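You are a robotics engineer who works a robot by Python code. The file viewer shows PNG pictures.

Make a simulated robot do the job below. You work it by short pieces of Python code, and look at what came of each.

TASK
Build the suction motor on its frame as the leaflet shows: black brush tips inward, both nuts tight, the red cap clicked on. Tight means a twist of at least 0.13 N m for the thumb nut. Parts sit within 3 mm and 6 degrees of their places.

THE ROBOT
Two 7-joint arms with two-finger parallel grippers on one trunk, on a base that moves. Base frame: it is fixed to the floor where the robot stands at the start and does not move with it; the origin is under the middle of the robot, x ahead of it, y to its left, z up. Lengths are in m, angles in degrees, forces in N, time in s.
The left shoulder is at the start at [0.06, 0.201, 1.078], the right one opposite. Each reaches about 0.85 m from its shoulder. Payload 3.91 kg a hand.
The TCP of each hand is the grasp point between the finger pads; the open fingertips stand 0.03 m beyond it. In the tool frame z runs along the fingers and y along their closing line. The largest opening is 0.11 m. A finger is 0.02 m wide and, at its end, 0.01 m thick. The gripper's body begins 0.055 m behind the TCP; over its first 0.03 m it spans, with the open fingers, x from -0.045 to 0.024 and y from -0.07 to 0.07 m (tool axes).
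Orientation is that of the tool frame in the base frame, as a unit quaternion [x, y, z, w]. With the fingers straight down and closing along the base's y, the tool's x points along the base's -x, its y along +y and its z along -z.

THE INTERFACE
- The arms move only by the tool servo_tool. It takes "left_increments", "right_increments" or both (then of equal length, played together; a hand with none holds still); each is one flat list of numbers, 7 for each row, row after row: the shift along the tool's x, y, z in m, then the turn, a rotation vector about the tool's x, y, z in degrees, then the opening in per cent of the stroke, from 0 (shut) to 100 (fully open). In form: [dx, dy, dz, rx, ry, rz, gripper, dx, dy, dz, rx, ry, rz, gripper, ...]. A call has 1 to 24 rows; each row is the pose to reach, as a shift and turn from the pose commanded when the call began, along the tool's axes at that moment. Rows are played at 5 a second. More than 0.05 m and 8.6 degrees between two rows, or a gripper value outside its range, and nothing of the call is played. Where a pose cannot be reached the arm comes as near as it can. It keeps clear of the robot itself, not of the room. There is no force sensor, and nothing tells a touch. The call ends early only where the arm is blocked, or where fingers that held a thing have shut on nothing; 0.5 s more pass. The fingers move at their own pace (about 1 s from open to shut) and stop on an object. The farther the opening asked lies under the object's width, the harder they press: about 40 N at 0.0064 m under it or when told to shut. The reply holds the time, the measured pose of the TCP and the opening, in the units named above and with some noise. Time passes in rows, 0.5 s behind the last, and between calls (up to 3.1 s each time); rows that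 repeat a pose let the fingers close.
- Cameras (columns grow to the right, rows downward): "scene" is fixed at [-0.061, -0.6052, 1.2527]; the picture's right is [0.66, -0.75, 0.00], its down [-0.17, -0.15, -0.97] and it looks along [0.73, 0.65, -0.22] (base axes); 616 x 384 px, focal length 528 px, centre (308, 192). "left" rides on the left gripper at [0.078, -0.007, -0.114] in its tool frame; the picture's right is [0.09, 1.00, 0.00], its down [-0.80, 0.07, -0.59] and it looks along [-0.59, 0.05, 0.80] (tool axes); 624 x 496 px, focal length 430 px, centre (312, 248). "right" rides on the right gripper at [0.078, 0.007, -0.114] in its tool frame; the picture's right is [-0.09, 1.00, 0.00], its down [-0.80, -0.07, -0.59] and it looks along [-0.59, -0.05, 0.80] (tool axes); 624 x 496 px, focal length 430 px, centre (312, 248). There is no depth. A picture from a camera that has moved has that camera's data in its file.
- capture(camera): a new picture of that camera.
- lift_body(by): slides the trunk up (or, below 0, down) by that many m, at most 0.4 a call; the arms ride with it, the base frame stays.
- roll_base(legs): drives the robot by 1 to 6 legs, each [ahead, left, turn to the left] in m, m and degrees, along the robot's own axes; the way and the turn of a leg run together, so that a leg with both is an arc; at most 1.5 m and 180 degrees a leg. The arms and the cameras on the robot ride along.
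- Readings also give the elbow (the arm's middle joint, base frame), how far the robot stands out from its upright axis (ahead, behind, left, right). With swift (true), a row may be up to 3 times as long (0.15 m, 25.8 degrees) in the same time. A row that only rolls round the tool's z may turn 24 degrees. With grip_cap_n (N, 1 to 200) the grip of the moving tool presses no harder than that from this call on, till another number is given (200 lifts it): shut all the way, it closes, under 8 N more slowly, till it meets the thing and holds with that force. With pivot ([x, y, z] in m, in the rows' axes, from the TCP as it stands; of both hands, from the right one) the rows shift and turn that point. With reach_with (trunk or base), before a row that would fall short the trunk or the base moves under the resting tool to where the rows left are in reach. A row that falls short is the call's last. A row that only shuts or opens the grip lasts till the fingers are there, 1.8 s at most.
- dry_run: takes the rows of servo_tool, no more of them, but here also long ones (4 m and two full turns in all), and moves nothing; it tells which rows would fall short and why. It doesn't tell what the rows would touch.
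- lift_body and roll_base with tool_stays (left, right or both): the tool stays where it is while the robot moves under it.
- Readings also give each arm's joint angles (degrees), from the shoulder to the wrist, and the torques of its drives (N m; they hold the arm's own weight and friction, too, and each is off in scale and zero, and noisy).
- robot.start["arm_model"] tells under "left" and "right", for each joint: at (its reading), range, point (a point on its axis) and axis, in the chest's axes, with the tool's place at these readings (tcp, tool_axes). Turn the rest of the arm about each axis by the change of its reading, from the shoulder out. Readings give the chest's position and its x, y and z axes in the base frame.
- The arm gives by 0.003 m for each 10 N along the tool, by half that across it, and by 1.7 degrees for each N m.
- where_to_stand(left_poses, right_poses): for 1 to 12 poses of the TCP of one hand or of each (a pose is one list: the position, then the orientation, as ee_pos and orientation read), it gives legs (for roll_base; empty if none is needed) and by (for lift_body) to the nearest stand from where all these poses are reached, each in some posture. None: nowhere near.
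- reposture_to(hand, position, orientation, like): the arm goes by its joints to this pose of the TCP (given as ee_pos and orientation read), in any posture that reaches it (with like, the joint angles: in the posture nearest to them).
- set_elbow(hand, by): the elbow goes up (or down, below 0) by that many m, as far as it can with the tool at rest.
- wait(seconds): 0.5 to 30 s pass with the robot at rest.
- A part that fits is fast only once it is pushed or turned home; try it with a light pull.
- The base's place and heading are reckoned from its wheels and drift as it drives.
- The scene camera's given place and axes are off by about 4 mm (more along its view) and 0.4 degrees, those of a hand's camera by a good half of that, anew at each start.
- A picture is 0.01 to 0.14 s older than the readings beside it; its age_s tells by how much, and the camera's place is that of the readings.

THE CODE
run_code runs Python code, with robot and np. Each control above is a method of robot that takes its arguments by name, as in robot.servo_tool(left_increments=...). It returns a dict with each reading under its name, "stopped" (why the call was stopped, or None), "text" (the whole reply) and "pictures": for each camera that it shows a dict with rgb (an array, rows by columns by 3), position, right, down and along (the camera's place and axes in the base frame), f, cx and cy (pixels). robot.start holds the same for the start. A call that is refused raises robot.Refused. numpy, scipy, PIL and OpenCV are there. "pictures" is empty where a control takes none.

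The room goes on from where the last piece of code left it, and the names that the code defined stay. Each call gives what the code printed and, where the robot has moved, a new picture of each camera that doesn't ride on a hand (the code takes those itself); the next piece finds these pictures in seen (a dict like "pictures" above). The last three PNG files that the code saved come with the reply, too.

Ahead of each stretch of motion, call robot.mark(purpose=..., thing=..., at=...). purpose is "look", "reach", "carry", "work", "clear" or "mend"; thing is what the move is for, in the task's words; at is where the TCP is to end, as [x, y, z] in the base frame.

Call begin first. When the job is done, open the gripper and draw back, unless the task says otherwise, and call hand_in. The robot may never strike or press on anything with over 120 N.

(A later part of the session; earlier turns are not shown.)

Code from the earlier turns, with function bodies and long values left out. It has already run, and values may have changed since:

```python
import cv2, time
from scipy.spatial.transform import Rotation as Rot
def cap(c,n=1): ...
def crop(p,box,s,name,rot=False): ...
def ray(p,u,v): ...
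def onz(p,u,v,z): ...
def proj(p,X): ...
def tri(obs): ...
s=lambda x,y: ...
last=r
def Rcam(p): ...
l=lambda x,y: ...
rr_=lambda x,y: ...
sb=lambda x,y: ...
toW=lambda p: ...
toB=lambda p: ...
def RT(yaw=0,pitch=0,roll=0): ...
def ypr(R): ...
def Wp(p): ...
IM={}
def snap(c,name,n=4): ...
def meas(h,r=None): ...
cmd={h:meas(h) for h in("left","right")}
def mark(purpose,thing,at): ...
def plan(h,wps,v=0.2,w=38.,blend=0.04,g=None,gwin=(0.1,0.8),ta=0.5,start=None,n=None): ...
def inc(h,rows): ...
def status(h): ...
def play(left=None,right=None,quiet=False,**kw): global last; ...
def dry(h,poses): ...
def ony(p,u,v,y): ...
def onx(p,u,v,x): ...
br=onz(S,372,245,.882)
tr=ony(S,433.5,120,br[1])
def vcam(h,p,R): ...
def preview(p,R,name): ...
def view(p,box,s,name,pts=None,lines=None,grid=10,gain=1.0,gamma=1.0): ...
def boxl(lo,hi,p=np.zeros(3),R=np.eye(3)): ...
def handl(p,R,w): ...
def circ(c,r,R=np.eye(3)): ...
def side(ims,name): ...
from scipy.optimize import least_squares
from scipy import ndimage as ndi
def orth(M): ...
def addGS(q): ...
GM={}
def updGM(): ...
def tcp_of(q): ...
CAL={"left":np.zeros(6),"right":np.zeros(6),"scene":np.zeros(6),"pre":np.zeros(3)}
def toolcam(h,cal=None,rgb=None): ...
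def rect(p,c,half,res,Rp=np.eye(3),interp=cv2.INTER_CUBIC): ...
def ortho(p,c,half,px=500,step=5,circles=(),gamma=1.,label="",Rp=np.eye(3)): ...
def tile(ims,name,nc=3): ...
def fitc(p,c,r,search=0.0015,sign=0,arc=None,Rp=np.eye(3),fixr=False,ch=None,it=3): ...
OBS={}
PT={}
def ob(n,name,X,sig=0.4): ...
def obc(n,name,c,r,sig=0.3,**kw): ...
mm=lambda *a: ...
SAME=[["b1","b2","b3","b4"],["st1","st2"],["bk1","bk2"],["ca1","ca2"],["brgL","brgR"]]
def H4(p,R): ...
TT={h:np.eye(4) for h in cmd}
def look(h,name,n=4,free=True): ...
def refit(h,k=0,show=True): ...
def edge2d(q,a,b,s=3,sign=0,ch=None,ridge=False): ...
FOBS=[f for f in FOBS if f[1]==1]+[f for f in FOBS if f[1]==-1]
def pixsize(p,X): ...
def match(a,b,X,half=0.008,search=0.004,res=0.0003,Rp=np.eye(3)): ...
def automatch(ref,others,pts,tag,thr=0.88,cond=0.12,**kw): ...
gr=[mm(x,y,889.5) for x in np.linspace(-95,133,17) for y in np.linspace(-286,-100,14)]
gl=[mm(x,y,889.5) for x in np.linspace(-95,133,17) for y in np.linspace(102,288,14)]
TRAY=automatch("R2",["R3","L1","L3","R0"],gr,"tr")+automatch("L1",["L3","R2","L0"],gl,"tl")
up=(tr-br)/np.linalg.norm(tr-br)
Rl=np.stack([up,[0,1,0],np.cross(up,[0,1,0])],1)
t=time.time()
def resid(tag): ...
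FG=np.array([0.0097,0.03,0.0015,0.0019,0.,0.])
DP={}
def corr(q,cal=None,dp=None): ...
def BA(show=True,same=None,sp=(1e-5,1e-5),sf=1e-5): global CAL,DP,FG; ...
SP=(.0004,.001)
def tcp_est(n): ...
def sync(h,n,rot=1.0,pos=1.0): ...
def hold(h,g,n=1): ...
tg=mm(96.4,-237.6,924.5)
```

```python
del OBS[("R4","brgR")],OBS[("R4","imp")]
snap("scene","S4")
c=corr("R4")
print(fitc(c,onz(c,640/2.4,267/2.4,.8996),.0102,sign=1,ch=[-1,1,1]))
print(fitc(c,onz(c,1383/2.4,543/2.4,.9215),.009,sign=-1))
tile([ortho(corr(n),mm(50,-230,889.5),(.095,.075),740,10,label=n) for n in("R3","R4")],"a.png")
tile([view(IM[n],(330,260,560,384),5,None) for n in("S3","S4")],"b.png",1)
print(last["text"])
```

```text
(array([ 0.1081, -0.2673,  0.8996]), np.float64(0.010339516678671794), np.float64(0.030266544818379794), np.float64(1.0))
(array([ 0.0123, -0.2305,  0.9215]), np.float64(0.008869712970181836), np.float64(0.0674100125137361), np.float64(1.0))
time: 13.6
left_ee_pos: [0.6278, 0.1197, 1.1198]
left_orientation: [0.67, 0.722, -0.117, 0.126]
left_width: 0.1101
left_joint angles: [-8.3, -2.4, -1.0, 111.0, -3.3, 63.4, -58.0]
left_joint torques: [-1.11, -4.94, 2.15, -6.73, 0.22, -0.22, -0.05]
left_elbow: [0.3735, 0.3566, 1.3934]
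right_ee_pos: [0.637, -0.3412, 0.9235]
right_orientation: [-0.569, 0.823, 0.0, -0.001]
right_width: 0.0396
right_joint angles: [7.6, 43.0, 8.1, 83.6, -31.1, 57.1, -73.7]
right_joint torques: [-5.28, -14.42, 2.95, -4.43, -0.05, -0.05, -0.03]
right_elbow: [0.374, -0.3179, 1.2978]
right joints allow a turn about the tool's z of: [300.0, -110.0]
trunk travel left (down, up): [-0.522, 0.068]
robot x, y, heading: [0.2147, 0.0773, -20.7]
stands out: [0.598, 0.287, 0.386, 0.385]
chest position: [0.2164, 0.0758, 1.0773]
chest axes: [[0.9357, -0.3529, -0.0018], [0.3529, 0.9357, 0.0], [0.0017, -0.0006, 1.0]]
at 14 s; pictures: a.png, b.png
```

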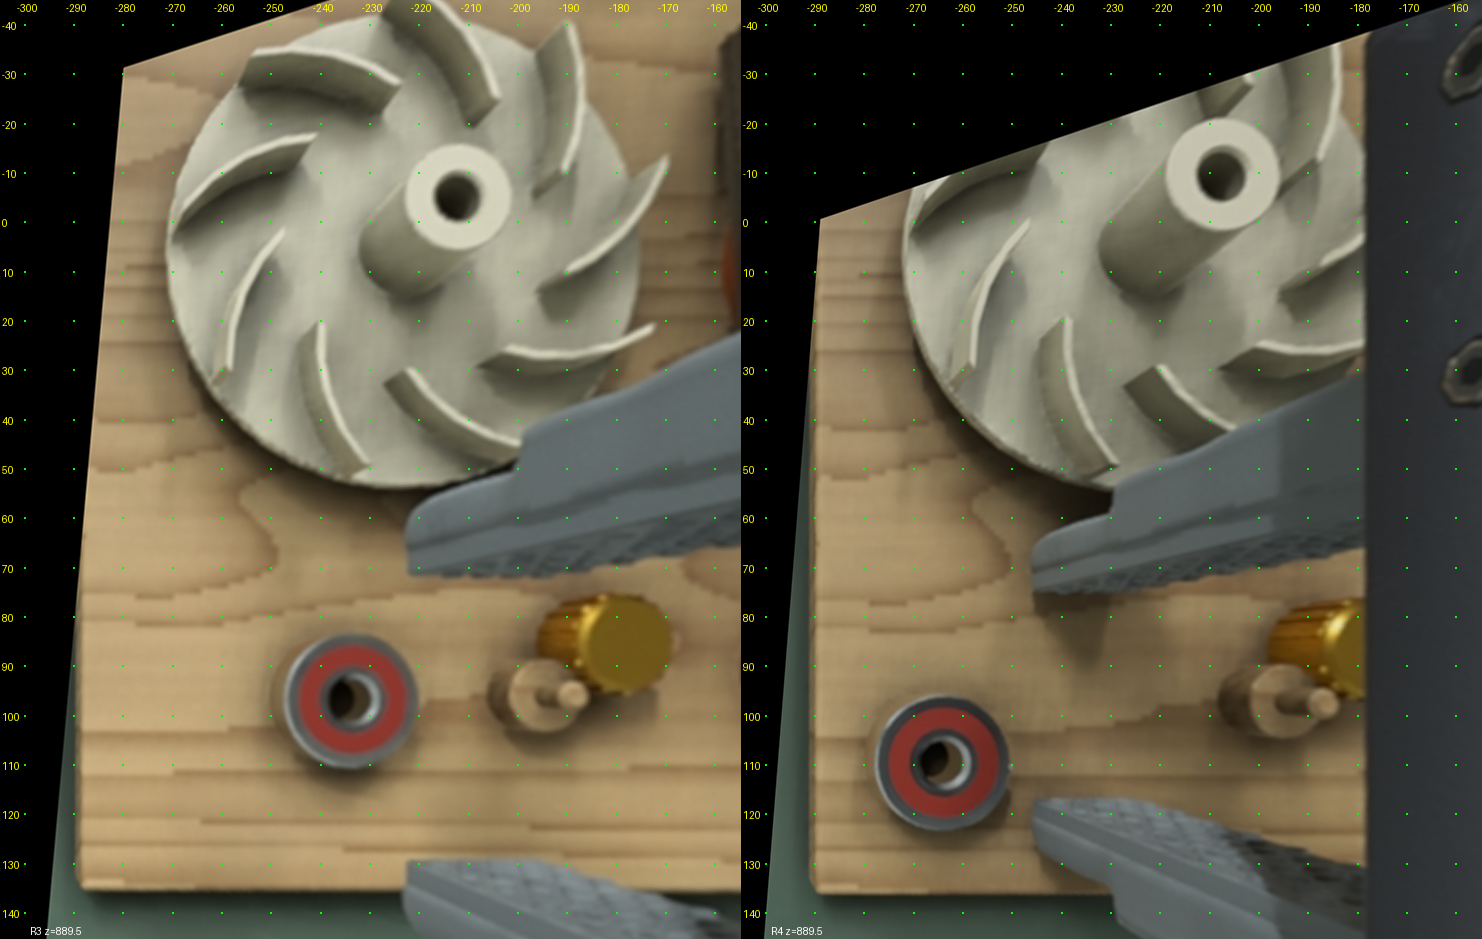

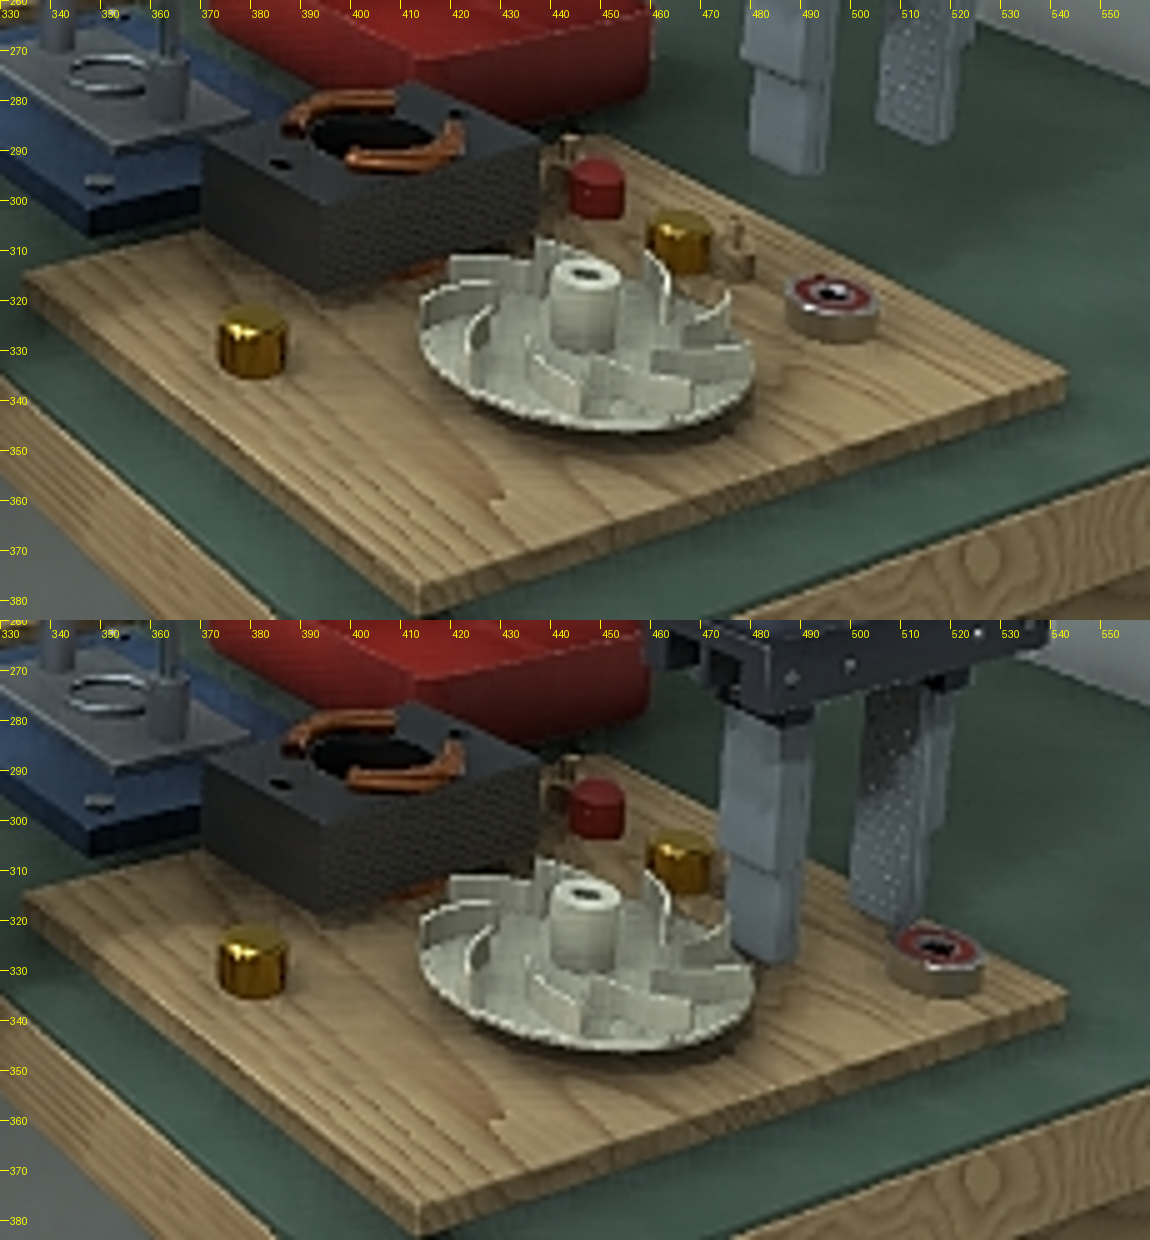

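```python
def fuse():
    for h in("left","right"):
        qs=[q for q in IM.values() if q["cam"]==h]
        for q in qs:
            if "raw" not in q:q["raw"]=tcp_of(q)
        b=np.mean([q["raw"][0]-meas(h,q["r"])[0] for q in qs],0);BIAS[h]=b
        for q in qs:
            if q.get("fused"):continue
            p1,R1_=q["raw"];p2,R2_=meas(h,q["r"]);p=(p1+p2+b)/2;R=orth(R1_*.6+R2_*.4)
            Rc=R@GM[h][1];q.update(position=p+R@GM[h][0],right=Rc[:,0],down=Rc[:,1],along=Rc[:,2],Rc=Rc,fused=True)
BIAS={};fuse();print(BIAS)
def look(h,name,n=4):
    q=snap(h,name,n);fuse();p,R=tcp_of(q);q["cmd"]=cmd[h]
    print(f"[{name}] tcp {(p*1000).round(2)} ypr {ypr(R).round(2)} err {((p-cmd[h][0])*1000).round(2)} {(ypr(R)-ypr(cmd[h][1])).round(2)} w={last[h+'_width']*1000:.1f} cam-ee {((q['raw'][0]-meas(h)[0]-BIAS[h])*1000).round(1)}")
    return p,R
def intool(n,X):
    p,R=tcp_est(n);return R.T@(np.array(X)-p)
p0=cmd["right"][0];tg=p0+mm(12.6,-29.7,1.0)
mark("mend","lower bearing",tg)
play(right=plan("right",[(p0+mm(12.6,-3,1.5),None),(tg,None)],v=0.06,blend=0.008,ta=.3))
look("right","R5");c=corr("R5")
f=fitc(c,onz(c,313,190,.8996),.0102,sign=1,ch=[-1,1,1],search=.003);print(f,intool("R5",f[0])*1000)
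view(IM["R5"],(0,0,624,330),2,"a.png",grid=20)
```

```text
{'left': array([ 0.0007, -0.0013,  0.0002]), 'right': array([ 0.0023, -0.0006, -0.001 ])}
t=14.8 right meas [ 106.8452 -265.2263  925.5   ] ypr [90.32 -0.    0.  ] | err [-2.2  2.1  0. ] [0.32 0.   0.  ] w=39.6
   q [10.6, 44.1, 8.3, 78.9, -30.5, 59.2, -78.4] tq [-5.62, -14.12, 2.91, -4.88, 0.03, 0.04, -0.11] stopped=None
[R5] tcp [ 109.92 -266.76  924.62] ypr [90.29 -0.1   0.01] err [ 0.92  0.54 -0.88] [ 0.29 -0.1   0.01] w=39.6 cam-ee [ 1.1 -1.3  0.1]
(array([ 0.1087, -0.2668,  0.8996]), np.float64(0.010240557220291319), np.float64(0.011364695376643238), np.float64(0.8666666666666667)) [ 0.0437  1.1697 25.0176]
at 15 s; pictures: scene, a.png
```

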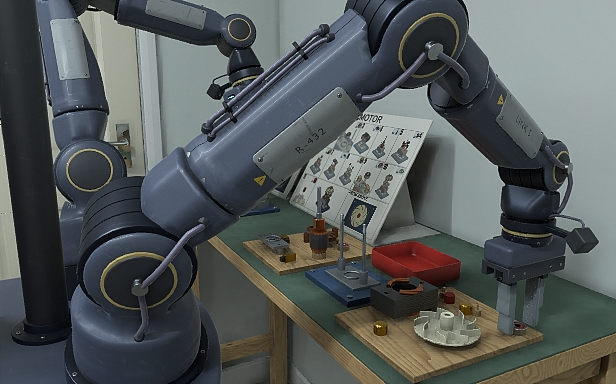

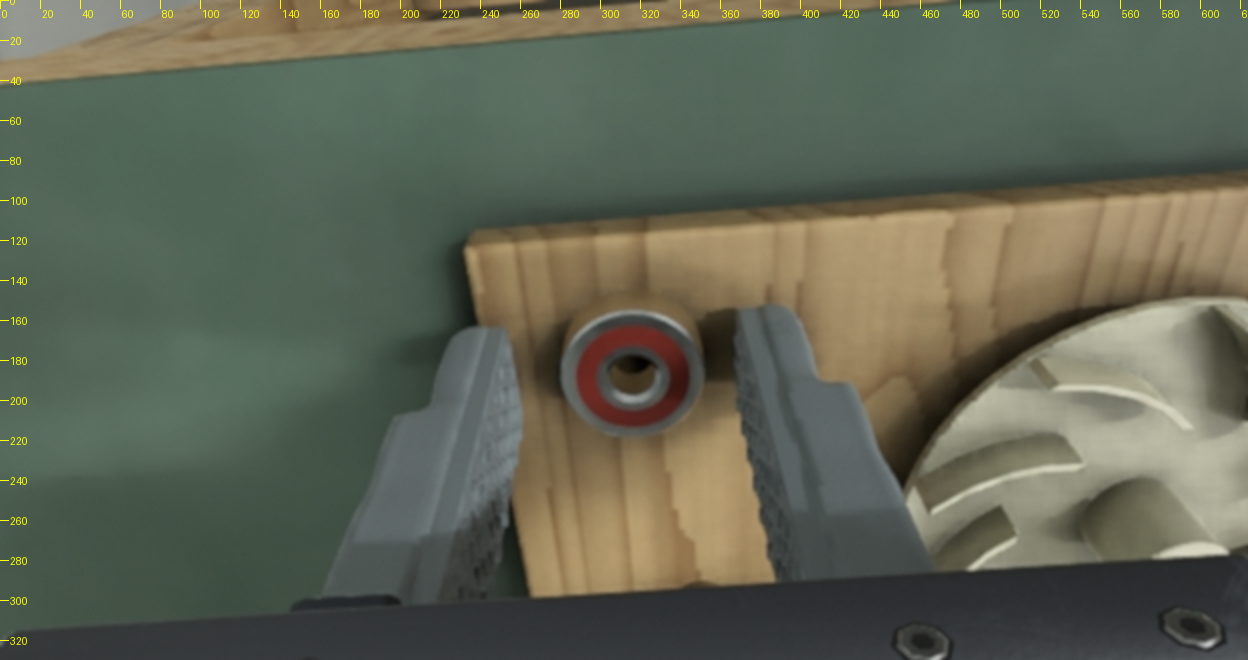

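```python
mark("reach","lower bearing",cmd["right"][0])
play(right=hold("right",0.0),grip_cap_n=25)
assert 0.021<last["right_width"]<0.028
tg=mm(0.7,1.0,962)
mark("carry","lower bearing",mm(0.7,1,932))
play(right=plan("right",[(mm(107,-264,985),None,.15),(mm(80,0,992),None),(tg,None,.12)],blend=[0.035,0.04]))
look("right","R6");look("left","L6");snap("scene","S6")
view(IM["R6"],(0,0,624,330),2.4,"a.png",grid=20);view(IM["L6"],(160,80,460,310),5,"b.png",grid=20)
```

```text
t=16.0 right meas [ 106.5152 -264.9246  925.    ] ypr [90.32 -0.12  0.22] | err [-2.5  2.4 -0.5] [ 0.32 -0.12  0.22] w=24.8
   q [10.6, 44.2, 8.3, 78.9, -30.5, 59.4, -78.4] tq [-5.97, -14.49, 2.92, -5.26, 0.04, 0.06, -0.07] stopped=None
t=19.2 right meas [ -3.4524   1.4597 962.6   ] ypr [90.22  0.07  0.09] | err [-4.2  0.5  0.6] [0.22 0.07 0.09] w=24.7
   q [-21.4, 43.5, 11.1, 94.2, -29.9, 57.2, -40.2] tq [-4.78, -12.57, 2.93, -4.87, 0.02, -0.03, -0.09] stopped=None
[R6] tcp [ -0.73   0.84 962.95] ypr [90.26  0.12  0.04] err [-1.43 -0.16  0.95] [0.26 0.12 0.04] w=24.7 cam-ee [0.3 0.4 1.9]
[L6] tcp [ -80.07  190.28 1120.19] ypr [-64.67  19.9   -0.07] err [-0.27  1.18 -0.05] [ 0.35 -0.01 -0.06] w=110.1 cam-ee [ 0.3 -1.1 -0.1]
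at 19 s; pictures: scene, a.png, b.png
```

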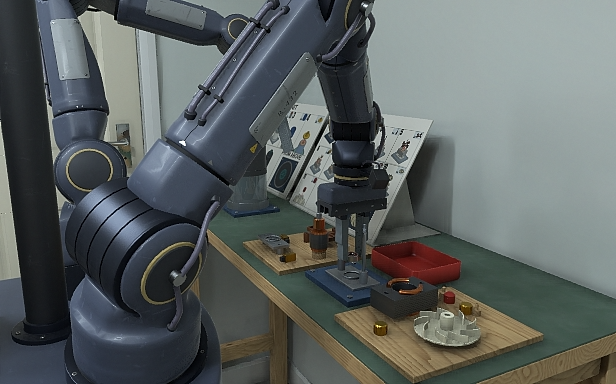

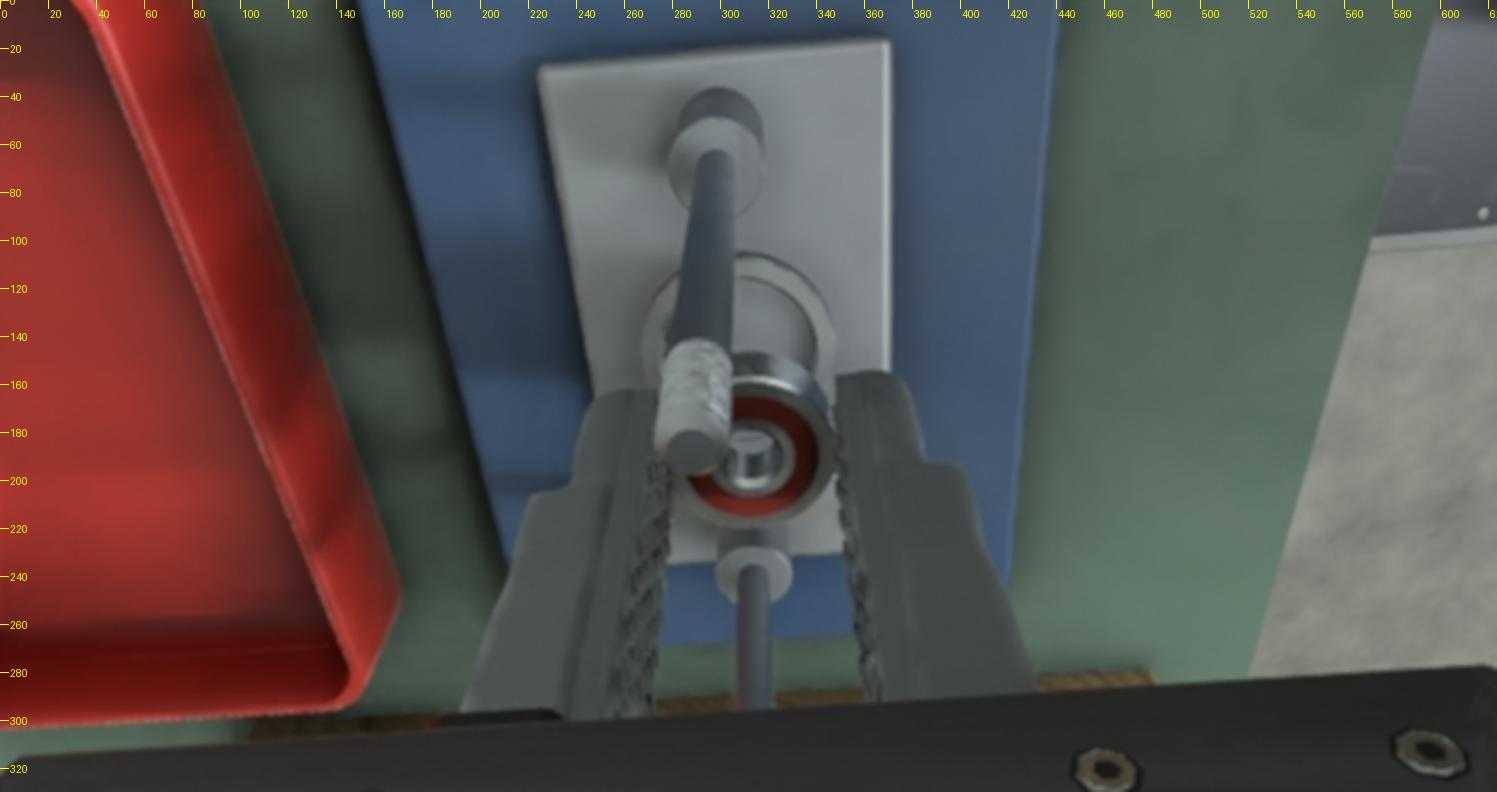

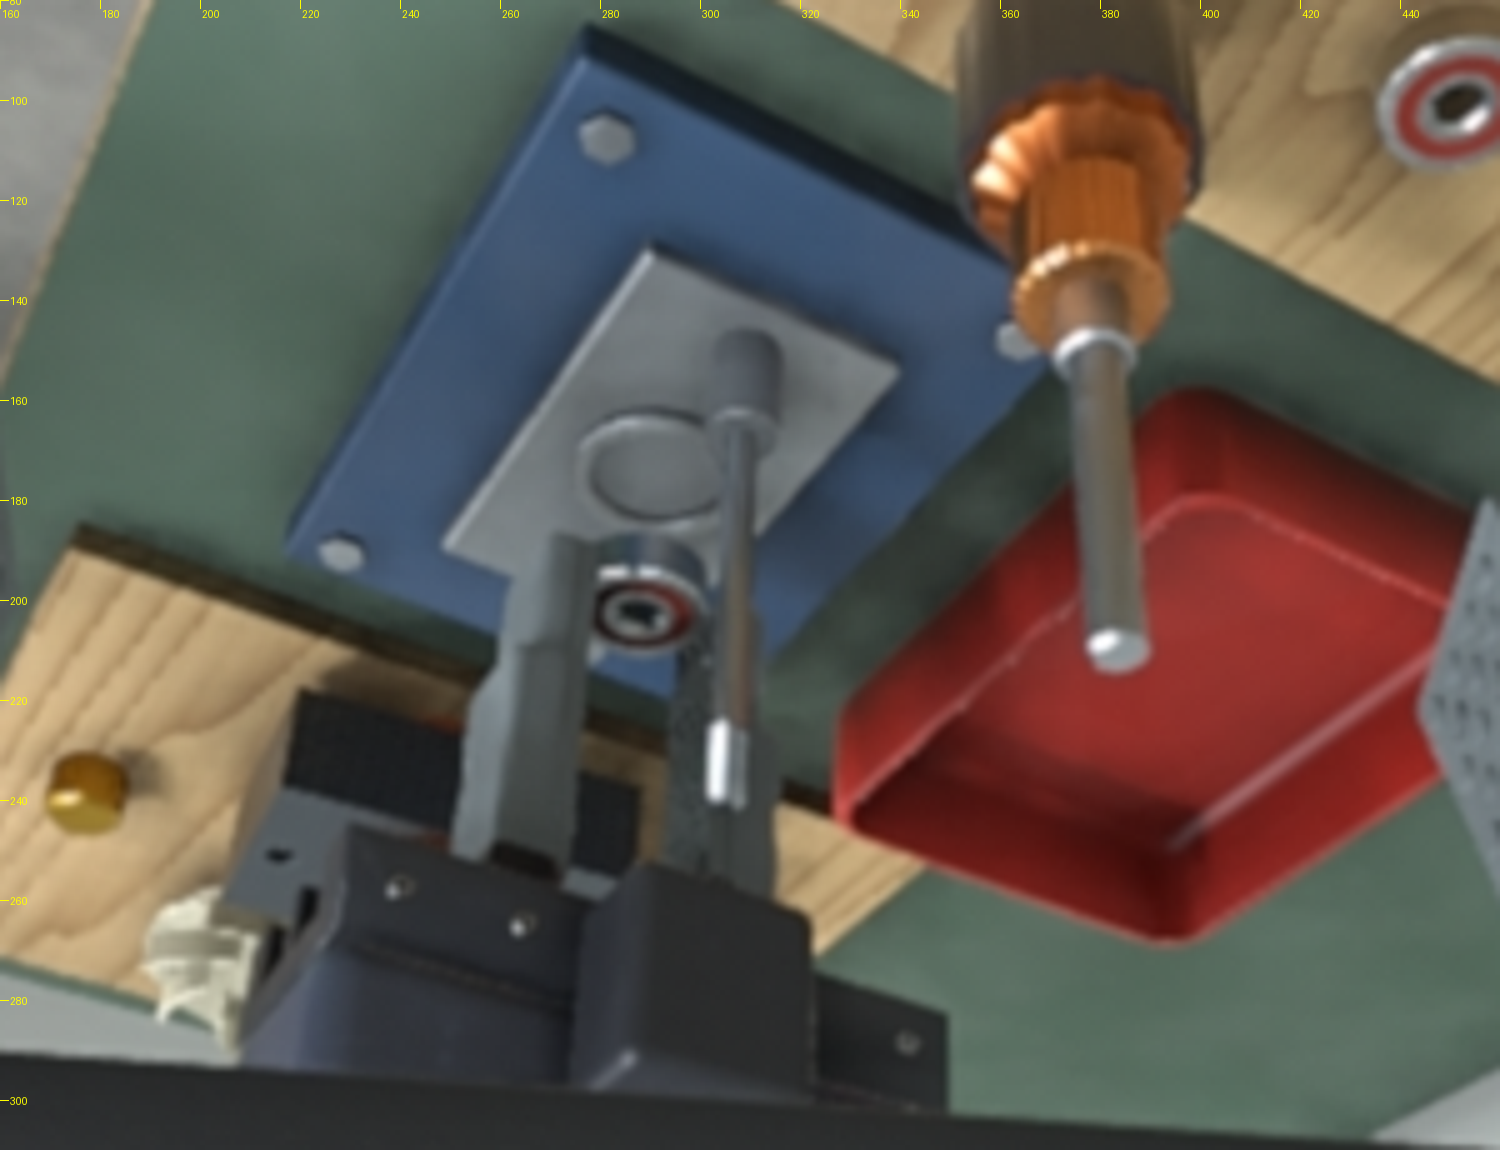

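```python
BA(0,sp=SP)
for k,u,v in[("b2",677,258),("b1",549,458)]: obc("L6",k,PT[k],.0046,sign=-1,search=.002,sig=.3)
obc("L6","brgL",PT["brgL"],.0102,sign=1,ch=[-1,1,1])
OBS.pop(("L3","ring"))
# frame plate corners (top face), spacer tops, rod tops
tile([view(IM["R6"],(215,0,385,130),6,None),view(IM["R6"],(255,125,365,265),6,None,gamma=.8)],"a.png",2)
p,R=tcp_est("R6");c=corr("L6")
def onplane(c,u,v,P0,nrm):
    o,d=ray(c,u,v);return o+d*((P0-o)@nrm)/(d@nrm)
for u,v in[(288.5,252.5),(322.2,262.3)]:print(intool("R6",onplane(c,u,v,p+R@[-.045,0,0],R[:,0]))*1000)
for u,v in[(229.5,245),(349.5,283.3)]:print(intool("R6",onplane(c,u,v,p+R@[-.024,0,0],R[:,0]))*1000)
view(c,(200,170,370,305),8,"b.png",lines=boxl([-.045,-.015,-.1],[-.024,.015,-.06],p,R)+boxl([-.024,-.052,-.075],[.024,.052,-.055],p,R),gamma=.6)
print(ony(corr("L3"),305.3,240,.037),ony(corr("L3"),267.7,276,-.035),ony(corr("R6"),691/2.4,452/2.4,-.035))
```

```text
cost 47.2 FG [ 9.63 29.73  1.45  1.91  0.14 -0.11]
L6 b2 [-43.41  63.21 894.28] r=4.63 e=0.10 ok=1.00
L6 b1 [-43.31 -64.92 894.28] r=4.62 e=0.13 ok=1.00
L6 brgL [ 73.36 147.07 899.23] r=10.10 e=0.06 ok=0.96
[-45.      17.1688 -62.7267]
[-45.     -12.4352 -61.4736]
[-24.      56.9497 -58.4102]
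[-24.     -52.3937 -58.3507]
[0.0004 0.037  1.0017] [ 0.0003 -0.035   1.0006] [ 0.0017 -0.035   1.0025]
at 19 s; pictures: b.png
```

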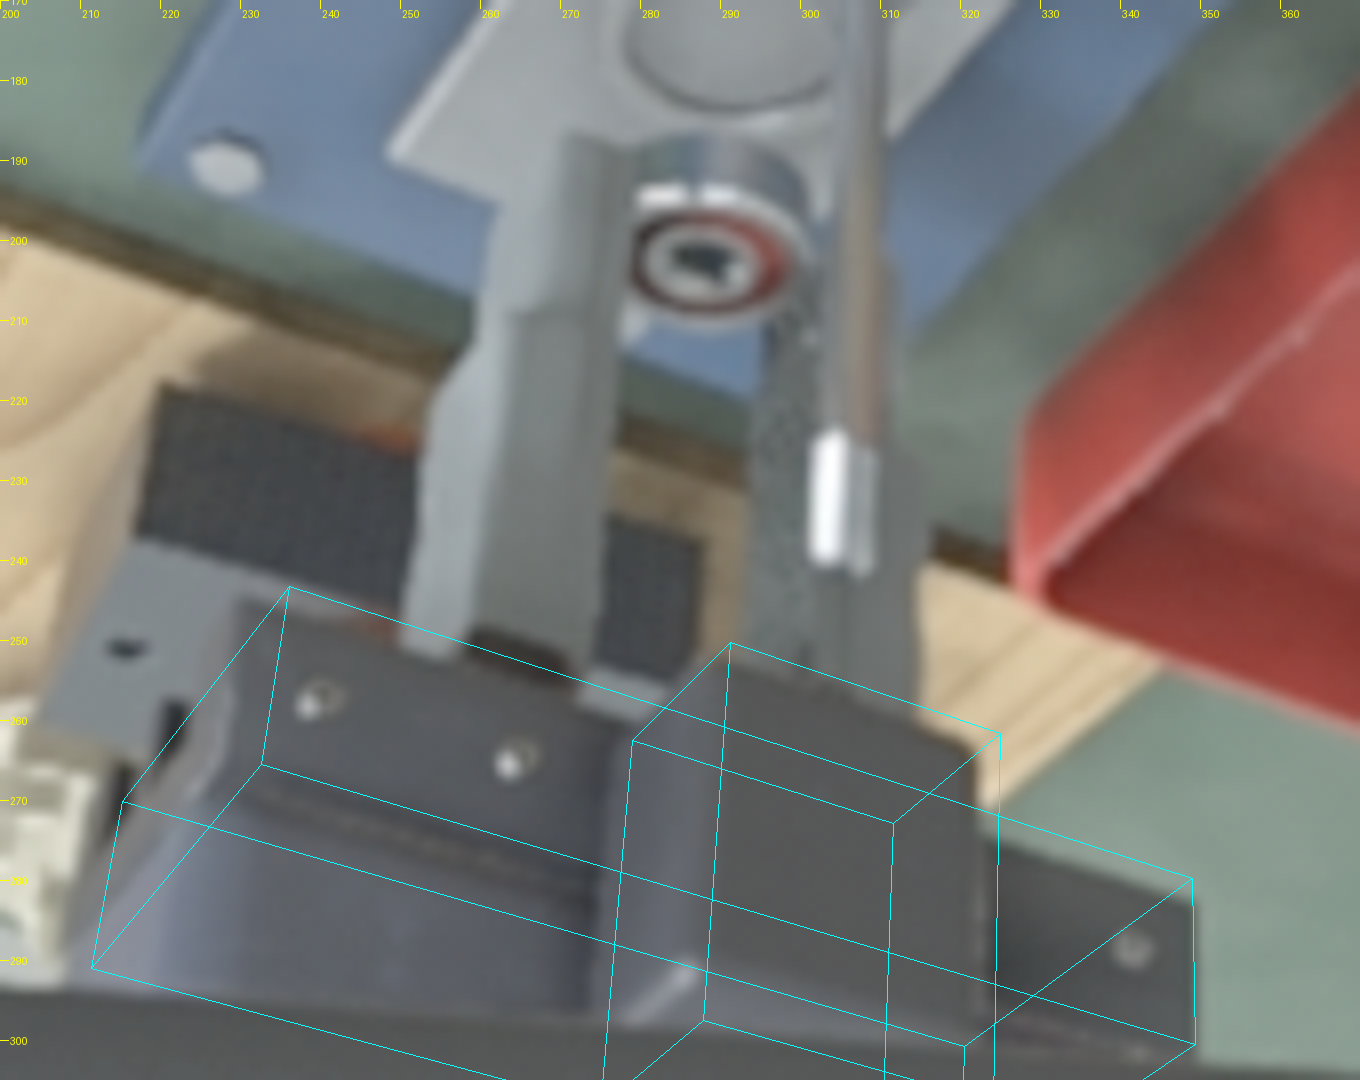

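```python
c=corr("R6")
tile([ortho(c,mm(0,0,897),(.035,.055),760,5,label="R6"),ortho(c,mm(0,0,901),(.022,.035),760,5,label="R6"),ortho(c,mm(0,0,921),(.035,.055),760,5,label="R6"),ortho(corr("L3"),mm(0,0,921),(.035,.055),760,5,label="L3")],"a.png",2)
```

```text
at 19 s; pictures: a.png
```

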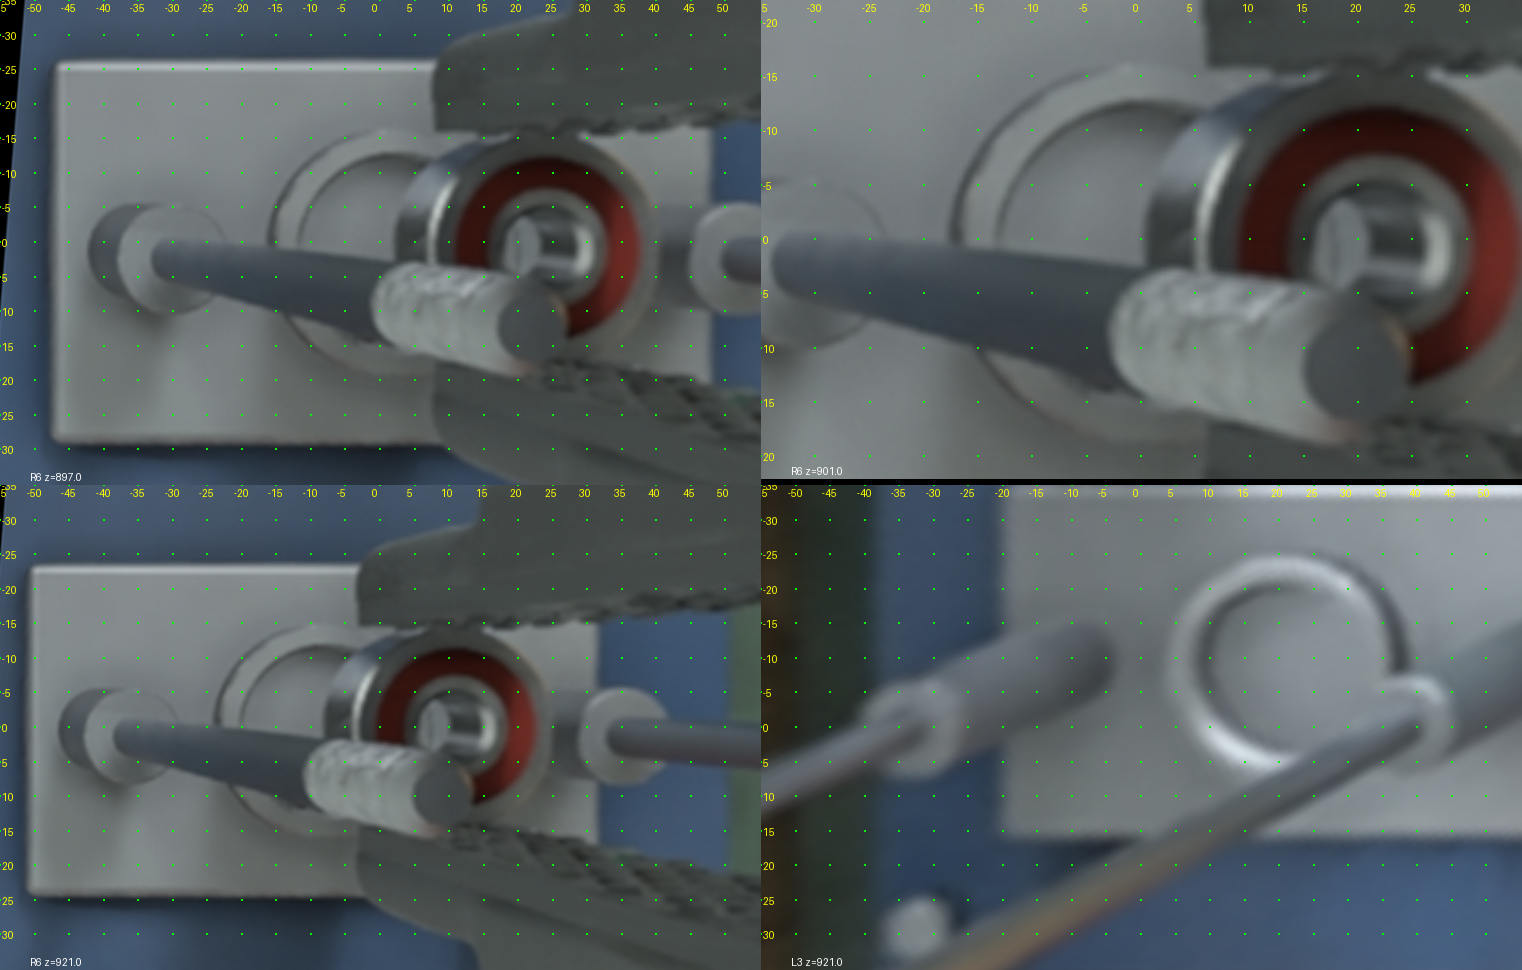

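```python
ob("R6","spR",mm(1.35,-35.6,921));ob("R6","spL",mm(1.45,36.0,921));ob("L3","spR",mm(0,-33.0,921),.5);ob("L3","spL",mm(-0.7,39.2,921),.5)
OBS[("L1","spR")]=(341/2.4,278/2.4,.5);OBS[("L1","spL")]=(503/2.4,293/2.4,.5);OBS[("R2","spR")]=(1062/2.4,358/2.4,.6)
ob("R6","p1",mm(-26.3,-47.2,897),.5);ob("R6","p3",mm(29.1,-47.4,897),.5)
def corner(n,c,sx,sy,L=(0.003,0.018),s=0.002):
    q=corr(n);c=np.array(c);o=[]
    for ax,sg in((0,sx),(1,sy)):
        ts=np.linspace(*L,20)*-(sy if ax==0 else sx);ss=np.linspace(-s,s,81)
        X=np.zeros((20,81,3))+c;X[...,ax]+=ss[None,:];X[...,1-ax]+=ts[:,None]
        uv=proj(q,X)-.5;v=np.stack([ndi.map_coordinates(q["rgb"][...,j].astype(float),[uv[...,1],uv[...,0]],order=3,prefilter=False) for j in range(3)],-1).mean(0)
        o.append(ss[(-sg*np.gradient(v[:,0])).argmax()])
    return c+[o[0],o[1],0]
for n,ks in dict(L1="1234",L3="124",L6="124",R2="123",R6="13").items():
    for k in ks:
        sx,sy={"1":(-1,-1),"2":(-1,1),"3":(1,-1),"4":(1,1)}[k]
        X=corner(n,mm(.7+28*sx,1+48*sy,897),sx,sy);ob(n,"p"+k,X,.5);print(n,k,(X*1000).round(1))
OBS[("L3","rtL")]=(305.3,240,.6);OBS[("L3","rtR")]=(267.7,276,.6);ob("R6","rtR",mm(11.7,20.2,901),.6);OBS[("L1","rtL")]=(463/2.4,370/2.4,.7)
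PT["rtL"]=mm(.5,37,1002);PT["rtR"]=mm(.5,-35,1002)
obc("R6","ring",mm(1.2,.8,901),.0138,sign=-1,arc=[(185,272)],search=.001,sig=.8)
p,R=tcp_est("R6")
obc("R6","hb",p+R@mm(0,0,25),.0102,sign=1,ch=[-1,1,1],arc=[(80,275)]);obc("L6","hb",p+R@mm(0,0,25),.0102,sign=1,search=.002)
BA(2,sp=SP);print(intool("R6",PT["hb"])*1000,tcp_est("R6")[0]*1000)
```

```text
L1 1 [-27.3 -46.6 897. ]
L1 2 [-27.4  48.5 897. ]
L1 3 [ 28.4 -46.4 897. ]
L1 4 [ 28.4  48.8 897. ]
L3 1 [-27.2 -46.6 897. ]
L3 2 [-27.3  48.6 897. ]
L3 4 [ 28.4  48.8 897. ]
L6 1 [-27.2 -48.3 897. ]
L6 2 [-27.2  47.3 897. ]
L6 4 [ 28.8  47.4 897. ]
R2 1 [-27.4 -46.9 897. ]
R2 2 [-27.4  48.3 897. ]
R2 3 [ 28.4 -47.  897. ]
R6 1 [-26.2 -46.8 897. ]
R6 3 [ 29.2 -47.5 897. ]
R6 ring [  1.19   0.19 901.  ] r=12.92 e=0.02 ok=1.00
R6 hb [ -0.55   1.57 937.95] r=10.28 e=0.03 ok=1.00
L6 hb [ -0.49   0.86 937.95] r=10.09 e=0.40 ok=0.98
cost 72.7 FG [ 9.63 29.7   1.46  1.93  0.11  0.  ]
left [ 0.97 -0.05 -2.78  1.86  2.86 -1.47] +- [0.35 0.46 0.59 1.05 1.08 0.97]
right [-0.88  1.81  3.3   2.56  3.97 -1.95] +- [0.39 0.5  0.57 1.53 1.45 0.99]
scene [-2.85  5.64 -3.02  1.64  2.44  0.45] +- [2.63 2.86 1.99 2.93 2.6  3.02]
pre [-0.55 -3.17 -4.  ] +- [0.64 0.63 1.43]
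f [ 0. -0.  0.] +- [0.01 0.01 0.01]
b1       [-43.21 -63.21 894.55] [0.34 0.28 0.69]
b2       [-43.22  64.53 894.56] [0.34 0.28 0.69]
b3       [ 44.62 -63.28 894.57] [0.4  0.31 0.69]
b4       [ 44.88  64.65 894.56] [0.41 0.33 0.7 ]
ring     [  0.68   0.33 901.36] [0.39 0.37 0.84]
brgL     [ 73.16 148.13 899.53] [0.41 0.36 0.71]
brgR     [  96.6  -238.03  899.54] [0.42 0.42 0.71]
st1      [ -26.14 -137.    925.41] [0.36 0.31 0.68]
st2      [  45.5  -131.6   925.42] [0.41 0.34 0.69]
imp      [  10.67 -228.95  921.36] [0.4  0.39 0.68]
bk1      [-53.98 184.46 909.75] [0.47 0.42 1.01]
bk2      [-54.14 256.4  909.74] [0.51 0.54 1.01]
ca2      [101.41 229.6  908.44] [0.8  0.47 1.15]
spR      [  0.67 -35.21 919.23] [0.35 0.28 0.77]
spL      [  0.68  37.2  919.31] [0.36 0.35 0.7 ]
p1       [-26.97 -46.86 896.94] [0.35 0.29 0.74]
p3       [ 28.71 -47.31 896.04] [0.44 0.32 1.16]
p2       [-27.15  48.28 896.94] [0.37 0.32 0.75]
p4       [ 28.59  48.55 897.08] [0.55 0.57 1.04]
rtL      [   0.13   37.08 1002.1 ] [0.56 0.61 0.92]
rtR      [   0.92  -34.09 1001.26] [0.38 0.37 0.71]
hb       [ -1.27   1.63 937.89] [0.35 0.31 0.67]
L0 [-0.1  0.  -0.1 -0.2 -0.8  0.3] {'b2': [-0.1, -0.2], 'b4': [-0.1, -0.0], 'st1': [-0.2, -0.0], 'bk1': [0.0, 0.4], 'bk2': [-0.1, 0.2]}
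L1 [-0.1  0.2  0.3 -0.6  0.  -0.5] {'b1': [0.1, 0.1], 'b2': [0.0, -0.1], 'b3': [-0.1, -0.0], 'b4': [0.1, 0.1], 'ring': [-0.4, -0.2], 'brgL': [-0.2, 0.1], 'st1': [0.0, 0.1], 'st2': [0.0, 0.0], 'bk1': [0.0, -0.1], 'bk2': [0.0, -0.0], 'ca2': [-0.0, -0.1], 'spR': [0.1, 1.2], 'spL': [0.4, 1.3], 'p1': [0.0, 0.1], 'p2': [0.0, -0.0], 'p3': [-0.4, -0.3], 'p4': [0.0, 0.1], 'rtL': [0.0, 0.3]}
L3 [ 0.3  0.2  0.2 -0.1  0.6 -0.3] {'b2': [0.1, 0.3], 'b1': [-0.4, -0.0], 'b3': [0.2, -0.1], 'brgL': [-0.2, -0.1], 'brgR': [-0.1, -0.4], 'st1': [-0.0, 0.1], 'imp': [-0.5, 0.1], 'ca2': [0.2, 0.1], 'spR': [-0.2, -0.2], 'spL': [0.3, 0.2], 'p1': [0.1, -0.1], 'p2': [-0.0, -0.0], 'p4': [0.1, -0.0], 'rtL': [-0.2, -0.1], 'rtR': [1.0, 0.2]}
L6 [ 0.3 -0.3 -0.1  0.7  0.7  0.4] {'b2': [0.2, 0.0], 'b1': [0.0, 0.0], 'brgL': [0.1, -0.0], 'p1': [0.2, -0.0], 'p2': [-0.0, 0.0], 'p4': [-0.1, -0.0], 'hb': [-0.9, -0.1]}
Lf1 [ 0.  -0.1 -0.   0.2  0.1 -0.2] {}
Lf2 [-0.   0.1  0.  -0.1 -0.1  0.3] {}
R0 [ 0.1 -0.  -0.   0.1  0.5 -0.5] {'b1': [0.1, -0.1], 'b2': [0.0, 0.1], 'st1': [0.1, 0.1], 'imp': [-0.0, 0.1]}
R2 [-0.3 -0.2 -0.4  0.4 -0.2  0.2] {'b1': [-0.1, 0.0], 'b2': [-0.0, -0.3], 'b3': [0.0, -0.0], 'b4': [-0.1, -0.1], 'ring': [-0.2, -0.1], 'brgR': [-0.0, 0.1], 'brgL': [0.1, 0.2], 'st1': [-0.0, -0.1], 'st2': [-0.0, -0.1], 'imp': [0.0, -0.0], 'spR': [0.6, 2.4], 'p1': [0.1, 0.2], 'p2': [-0.0, 0.0], 'p3': [-0.4, -0.3]}
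R3 [-0.1  0.1  0.1 -0.1 -0.1  0. ] {'brgR': [0.0, 0.0], 'imp': [-0.0, 0.0]}
R6 [ 0.5 -0.1 -0.1  0.   0.5 -0.1] {'spR': [0.1, -0.1], 'spL': [0.2, -0.1], 'p1': [0.2, -0.1], 'p3': [-0.1, 0.2], 'rtR': [0.1, -0.0], 'ring': [-0.5, 0.7], 'hb': [-0.1, 0.0]}
S1  {'b1': [0.0, -0.1], 'b2': [-0.0, -0.0], 'b4': [-0.1, -0.3], 'st1': [-0.1, 0.0], 'bk1': [0.1, 0.2], 'ring': [-0.2, 0.1], 'st2': [0.3, -0.1], 'imp': [-0.0, 0.1], 'brgR': [-0.0, 0.0]}
f  [[-0.2, -0.1], [0.2, -0.0], [-0.1, -0.1], [-0.4, 0.5], [0.1, -0.3], [0.2, 0.0], [-0.2, 0.4], [-0.1, 0.1], [0.1, 0.3], [-0.2, -0.7]]
[-0.7987 -0.1099 25.1102] [ -1.3435   0.778  962.9957]
at 19 s; pictures: none, as the robot has not moved
```

```python
for k in[("L1","spR"),("L1","spL"),("R2","spR")]:OBS.pop(k)
AX=mm(.75,.7,0)
sync("right","R6")
HB=mm(-0.6,-0.1,35)  # bottom centre of the held bearing, tool axes
Rg=RT(58,0,1.5)
at=lambda z,R,off:AX+mm(0,0,z)-R@off
mark("carry","lower bearing",at(897,Rg,HB))
play(right=plan("right",[(at(916,Rg,HB),Rg),(at(905,Rg,HB),Rg,.03)],v=.05))
look("right","R7");look("left","L7")
view(IM["R7"],(120,0,520,310),3.5,"a.png",grid=20);view(IM["L7"],(190,90,390,300),6,"b.png",grid=20,gamma=.7)
```

```text
t=21.3 right meas [  0.0367   1.2995 939.8   ] ypr [58.09  0.07  1.3 ] | err [-1.1  1.5 -0.2] [ 0.09  0.07 -0.2 ] w=24.7
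   q [-25.0, 45.8, 3.5, 94.2, -24.0, 52.8, -13.0] tq [-4.8, -12.14, 2.22, -4.69, -0.05, -0.07, -0.09] stopped=None
[R7] tcp [  2.66   0.83 938.64] ypr [58.03  0.1   1.4 ] err [ 1.53  1.07 -1.35] [ 0.03  0.1  -0.1 ] w=24.7 cam-ee [ 0.1  0.5 -0.8]
[L7] tcp [ -80.1   190.18 1120.19] ypr [-64.67  19.9   -0.07] err [-0.3   1.07 -0.05] [ 0.35 -0.01 -0.06] w=110.1 cam-ee [ 0.2 -1.  -0.1]
at 21 s; pictures: scene, a.png, b.png
```

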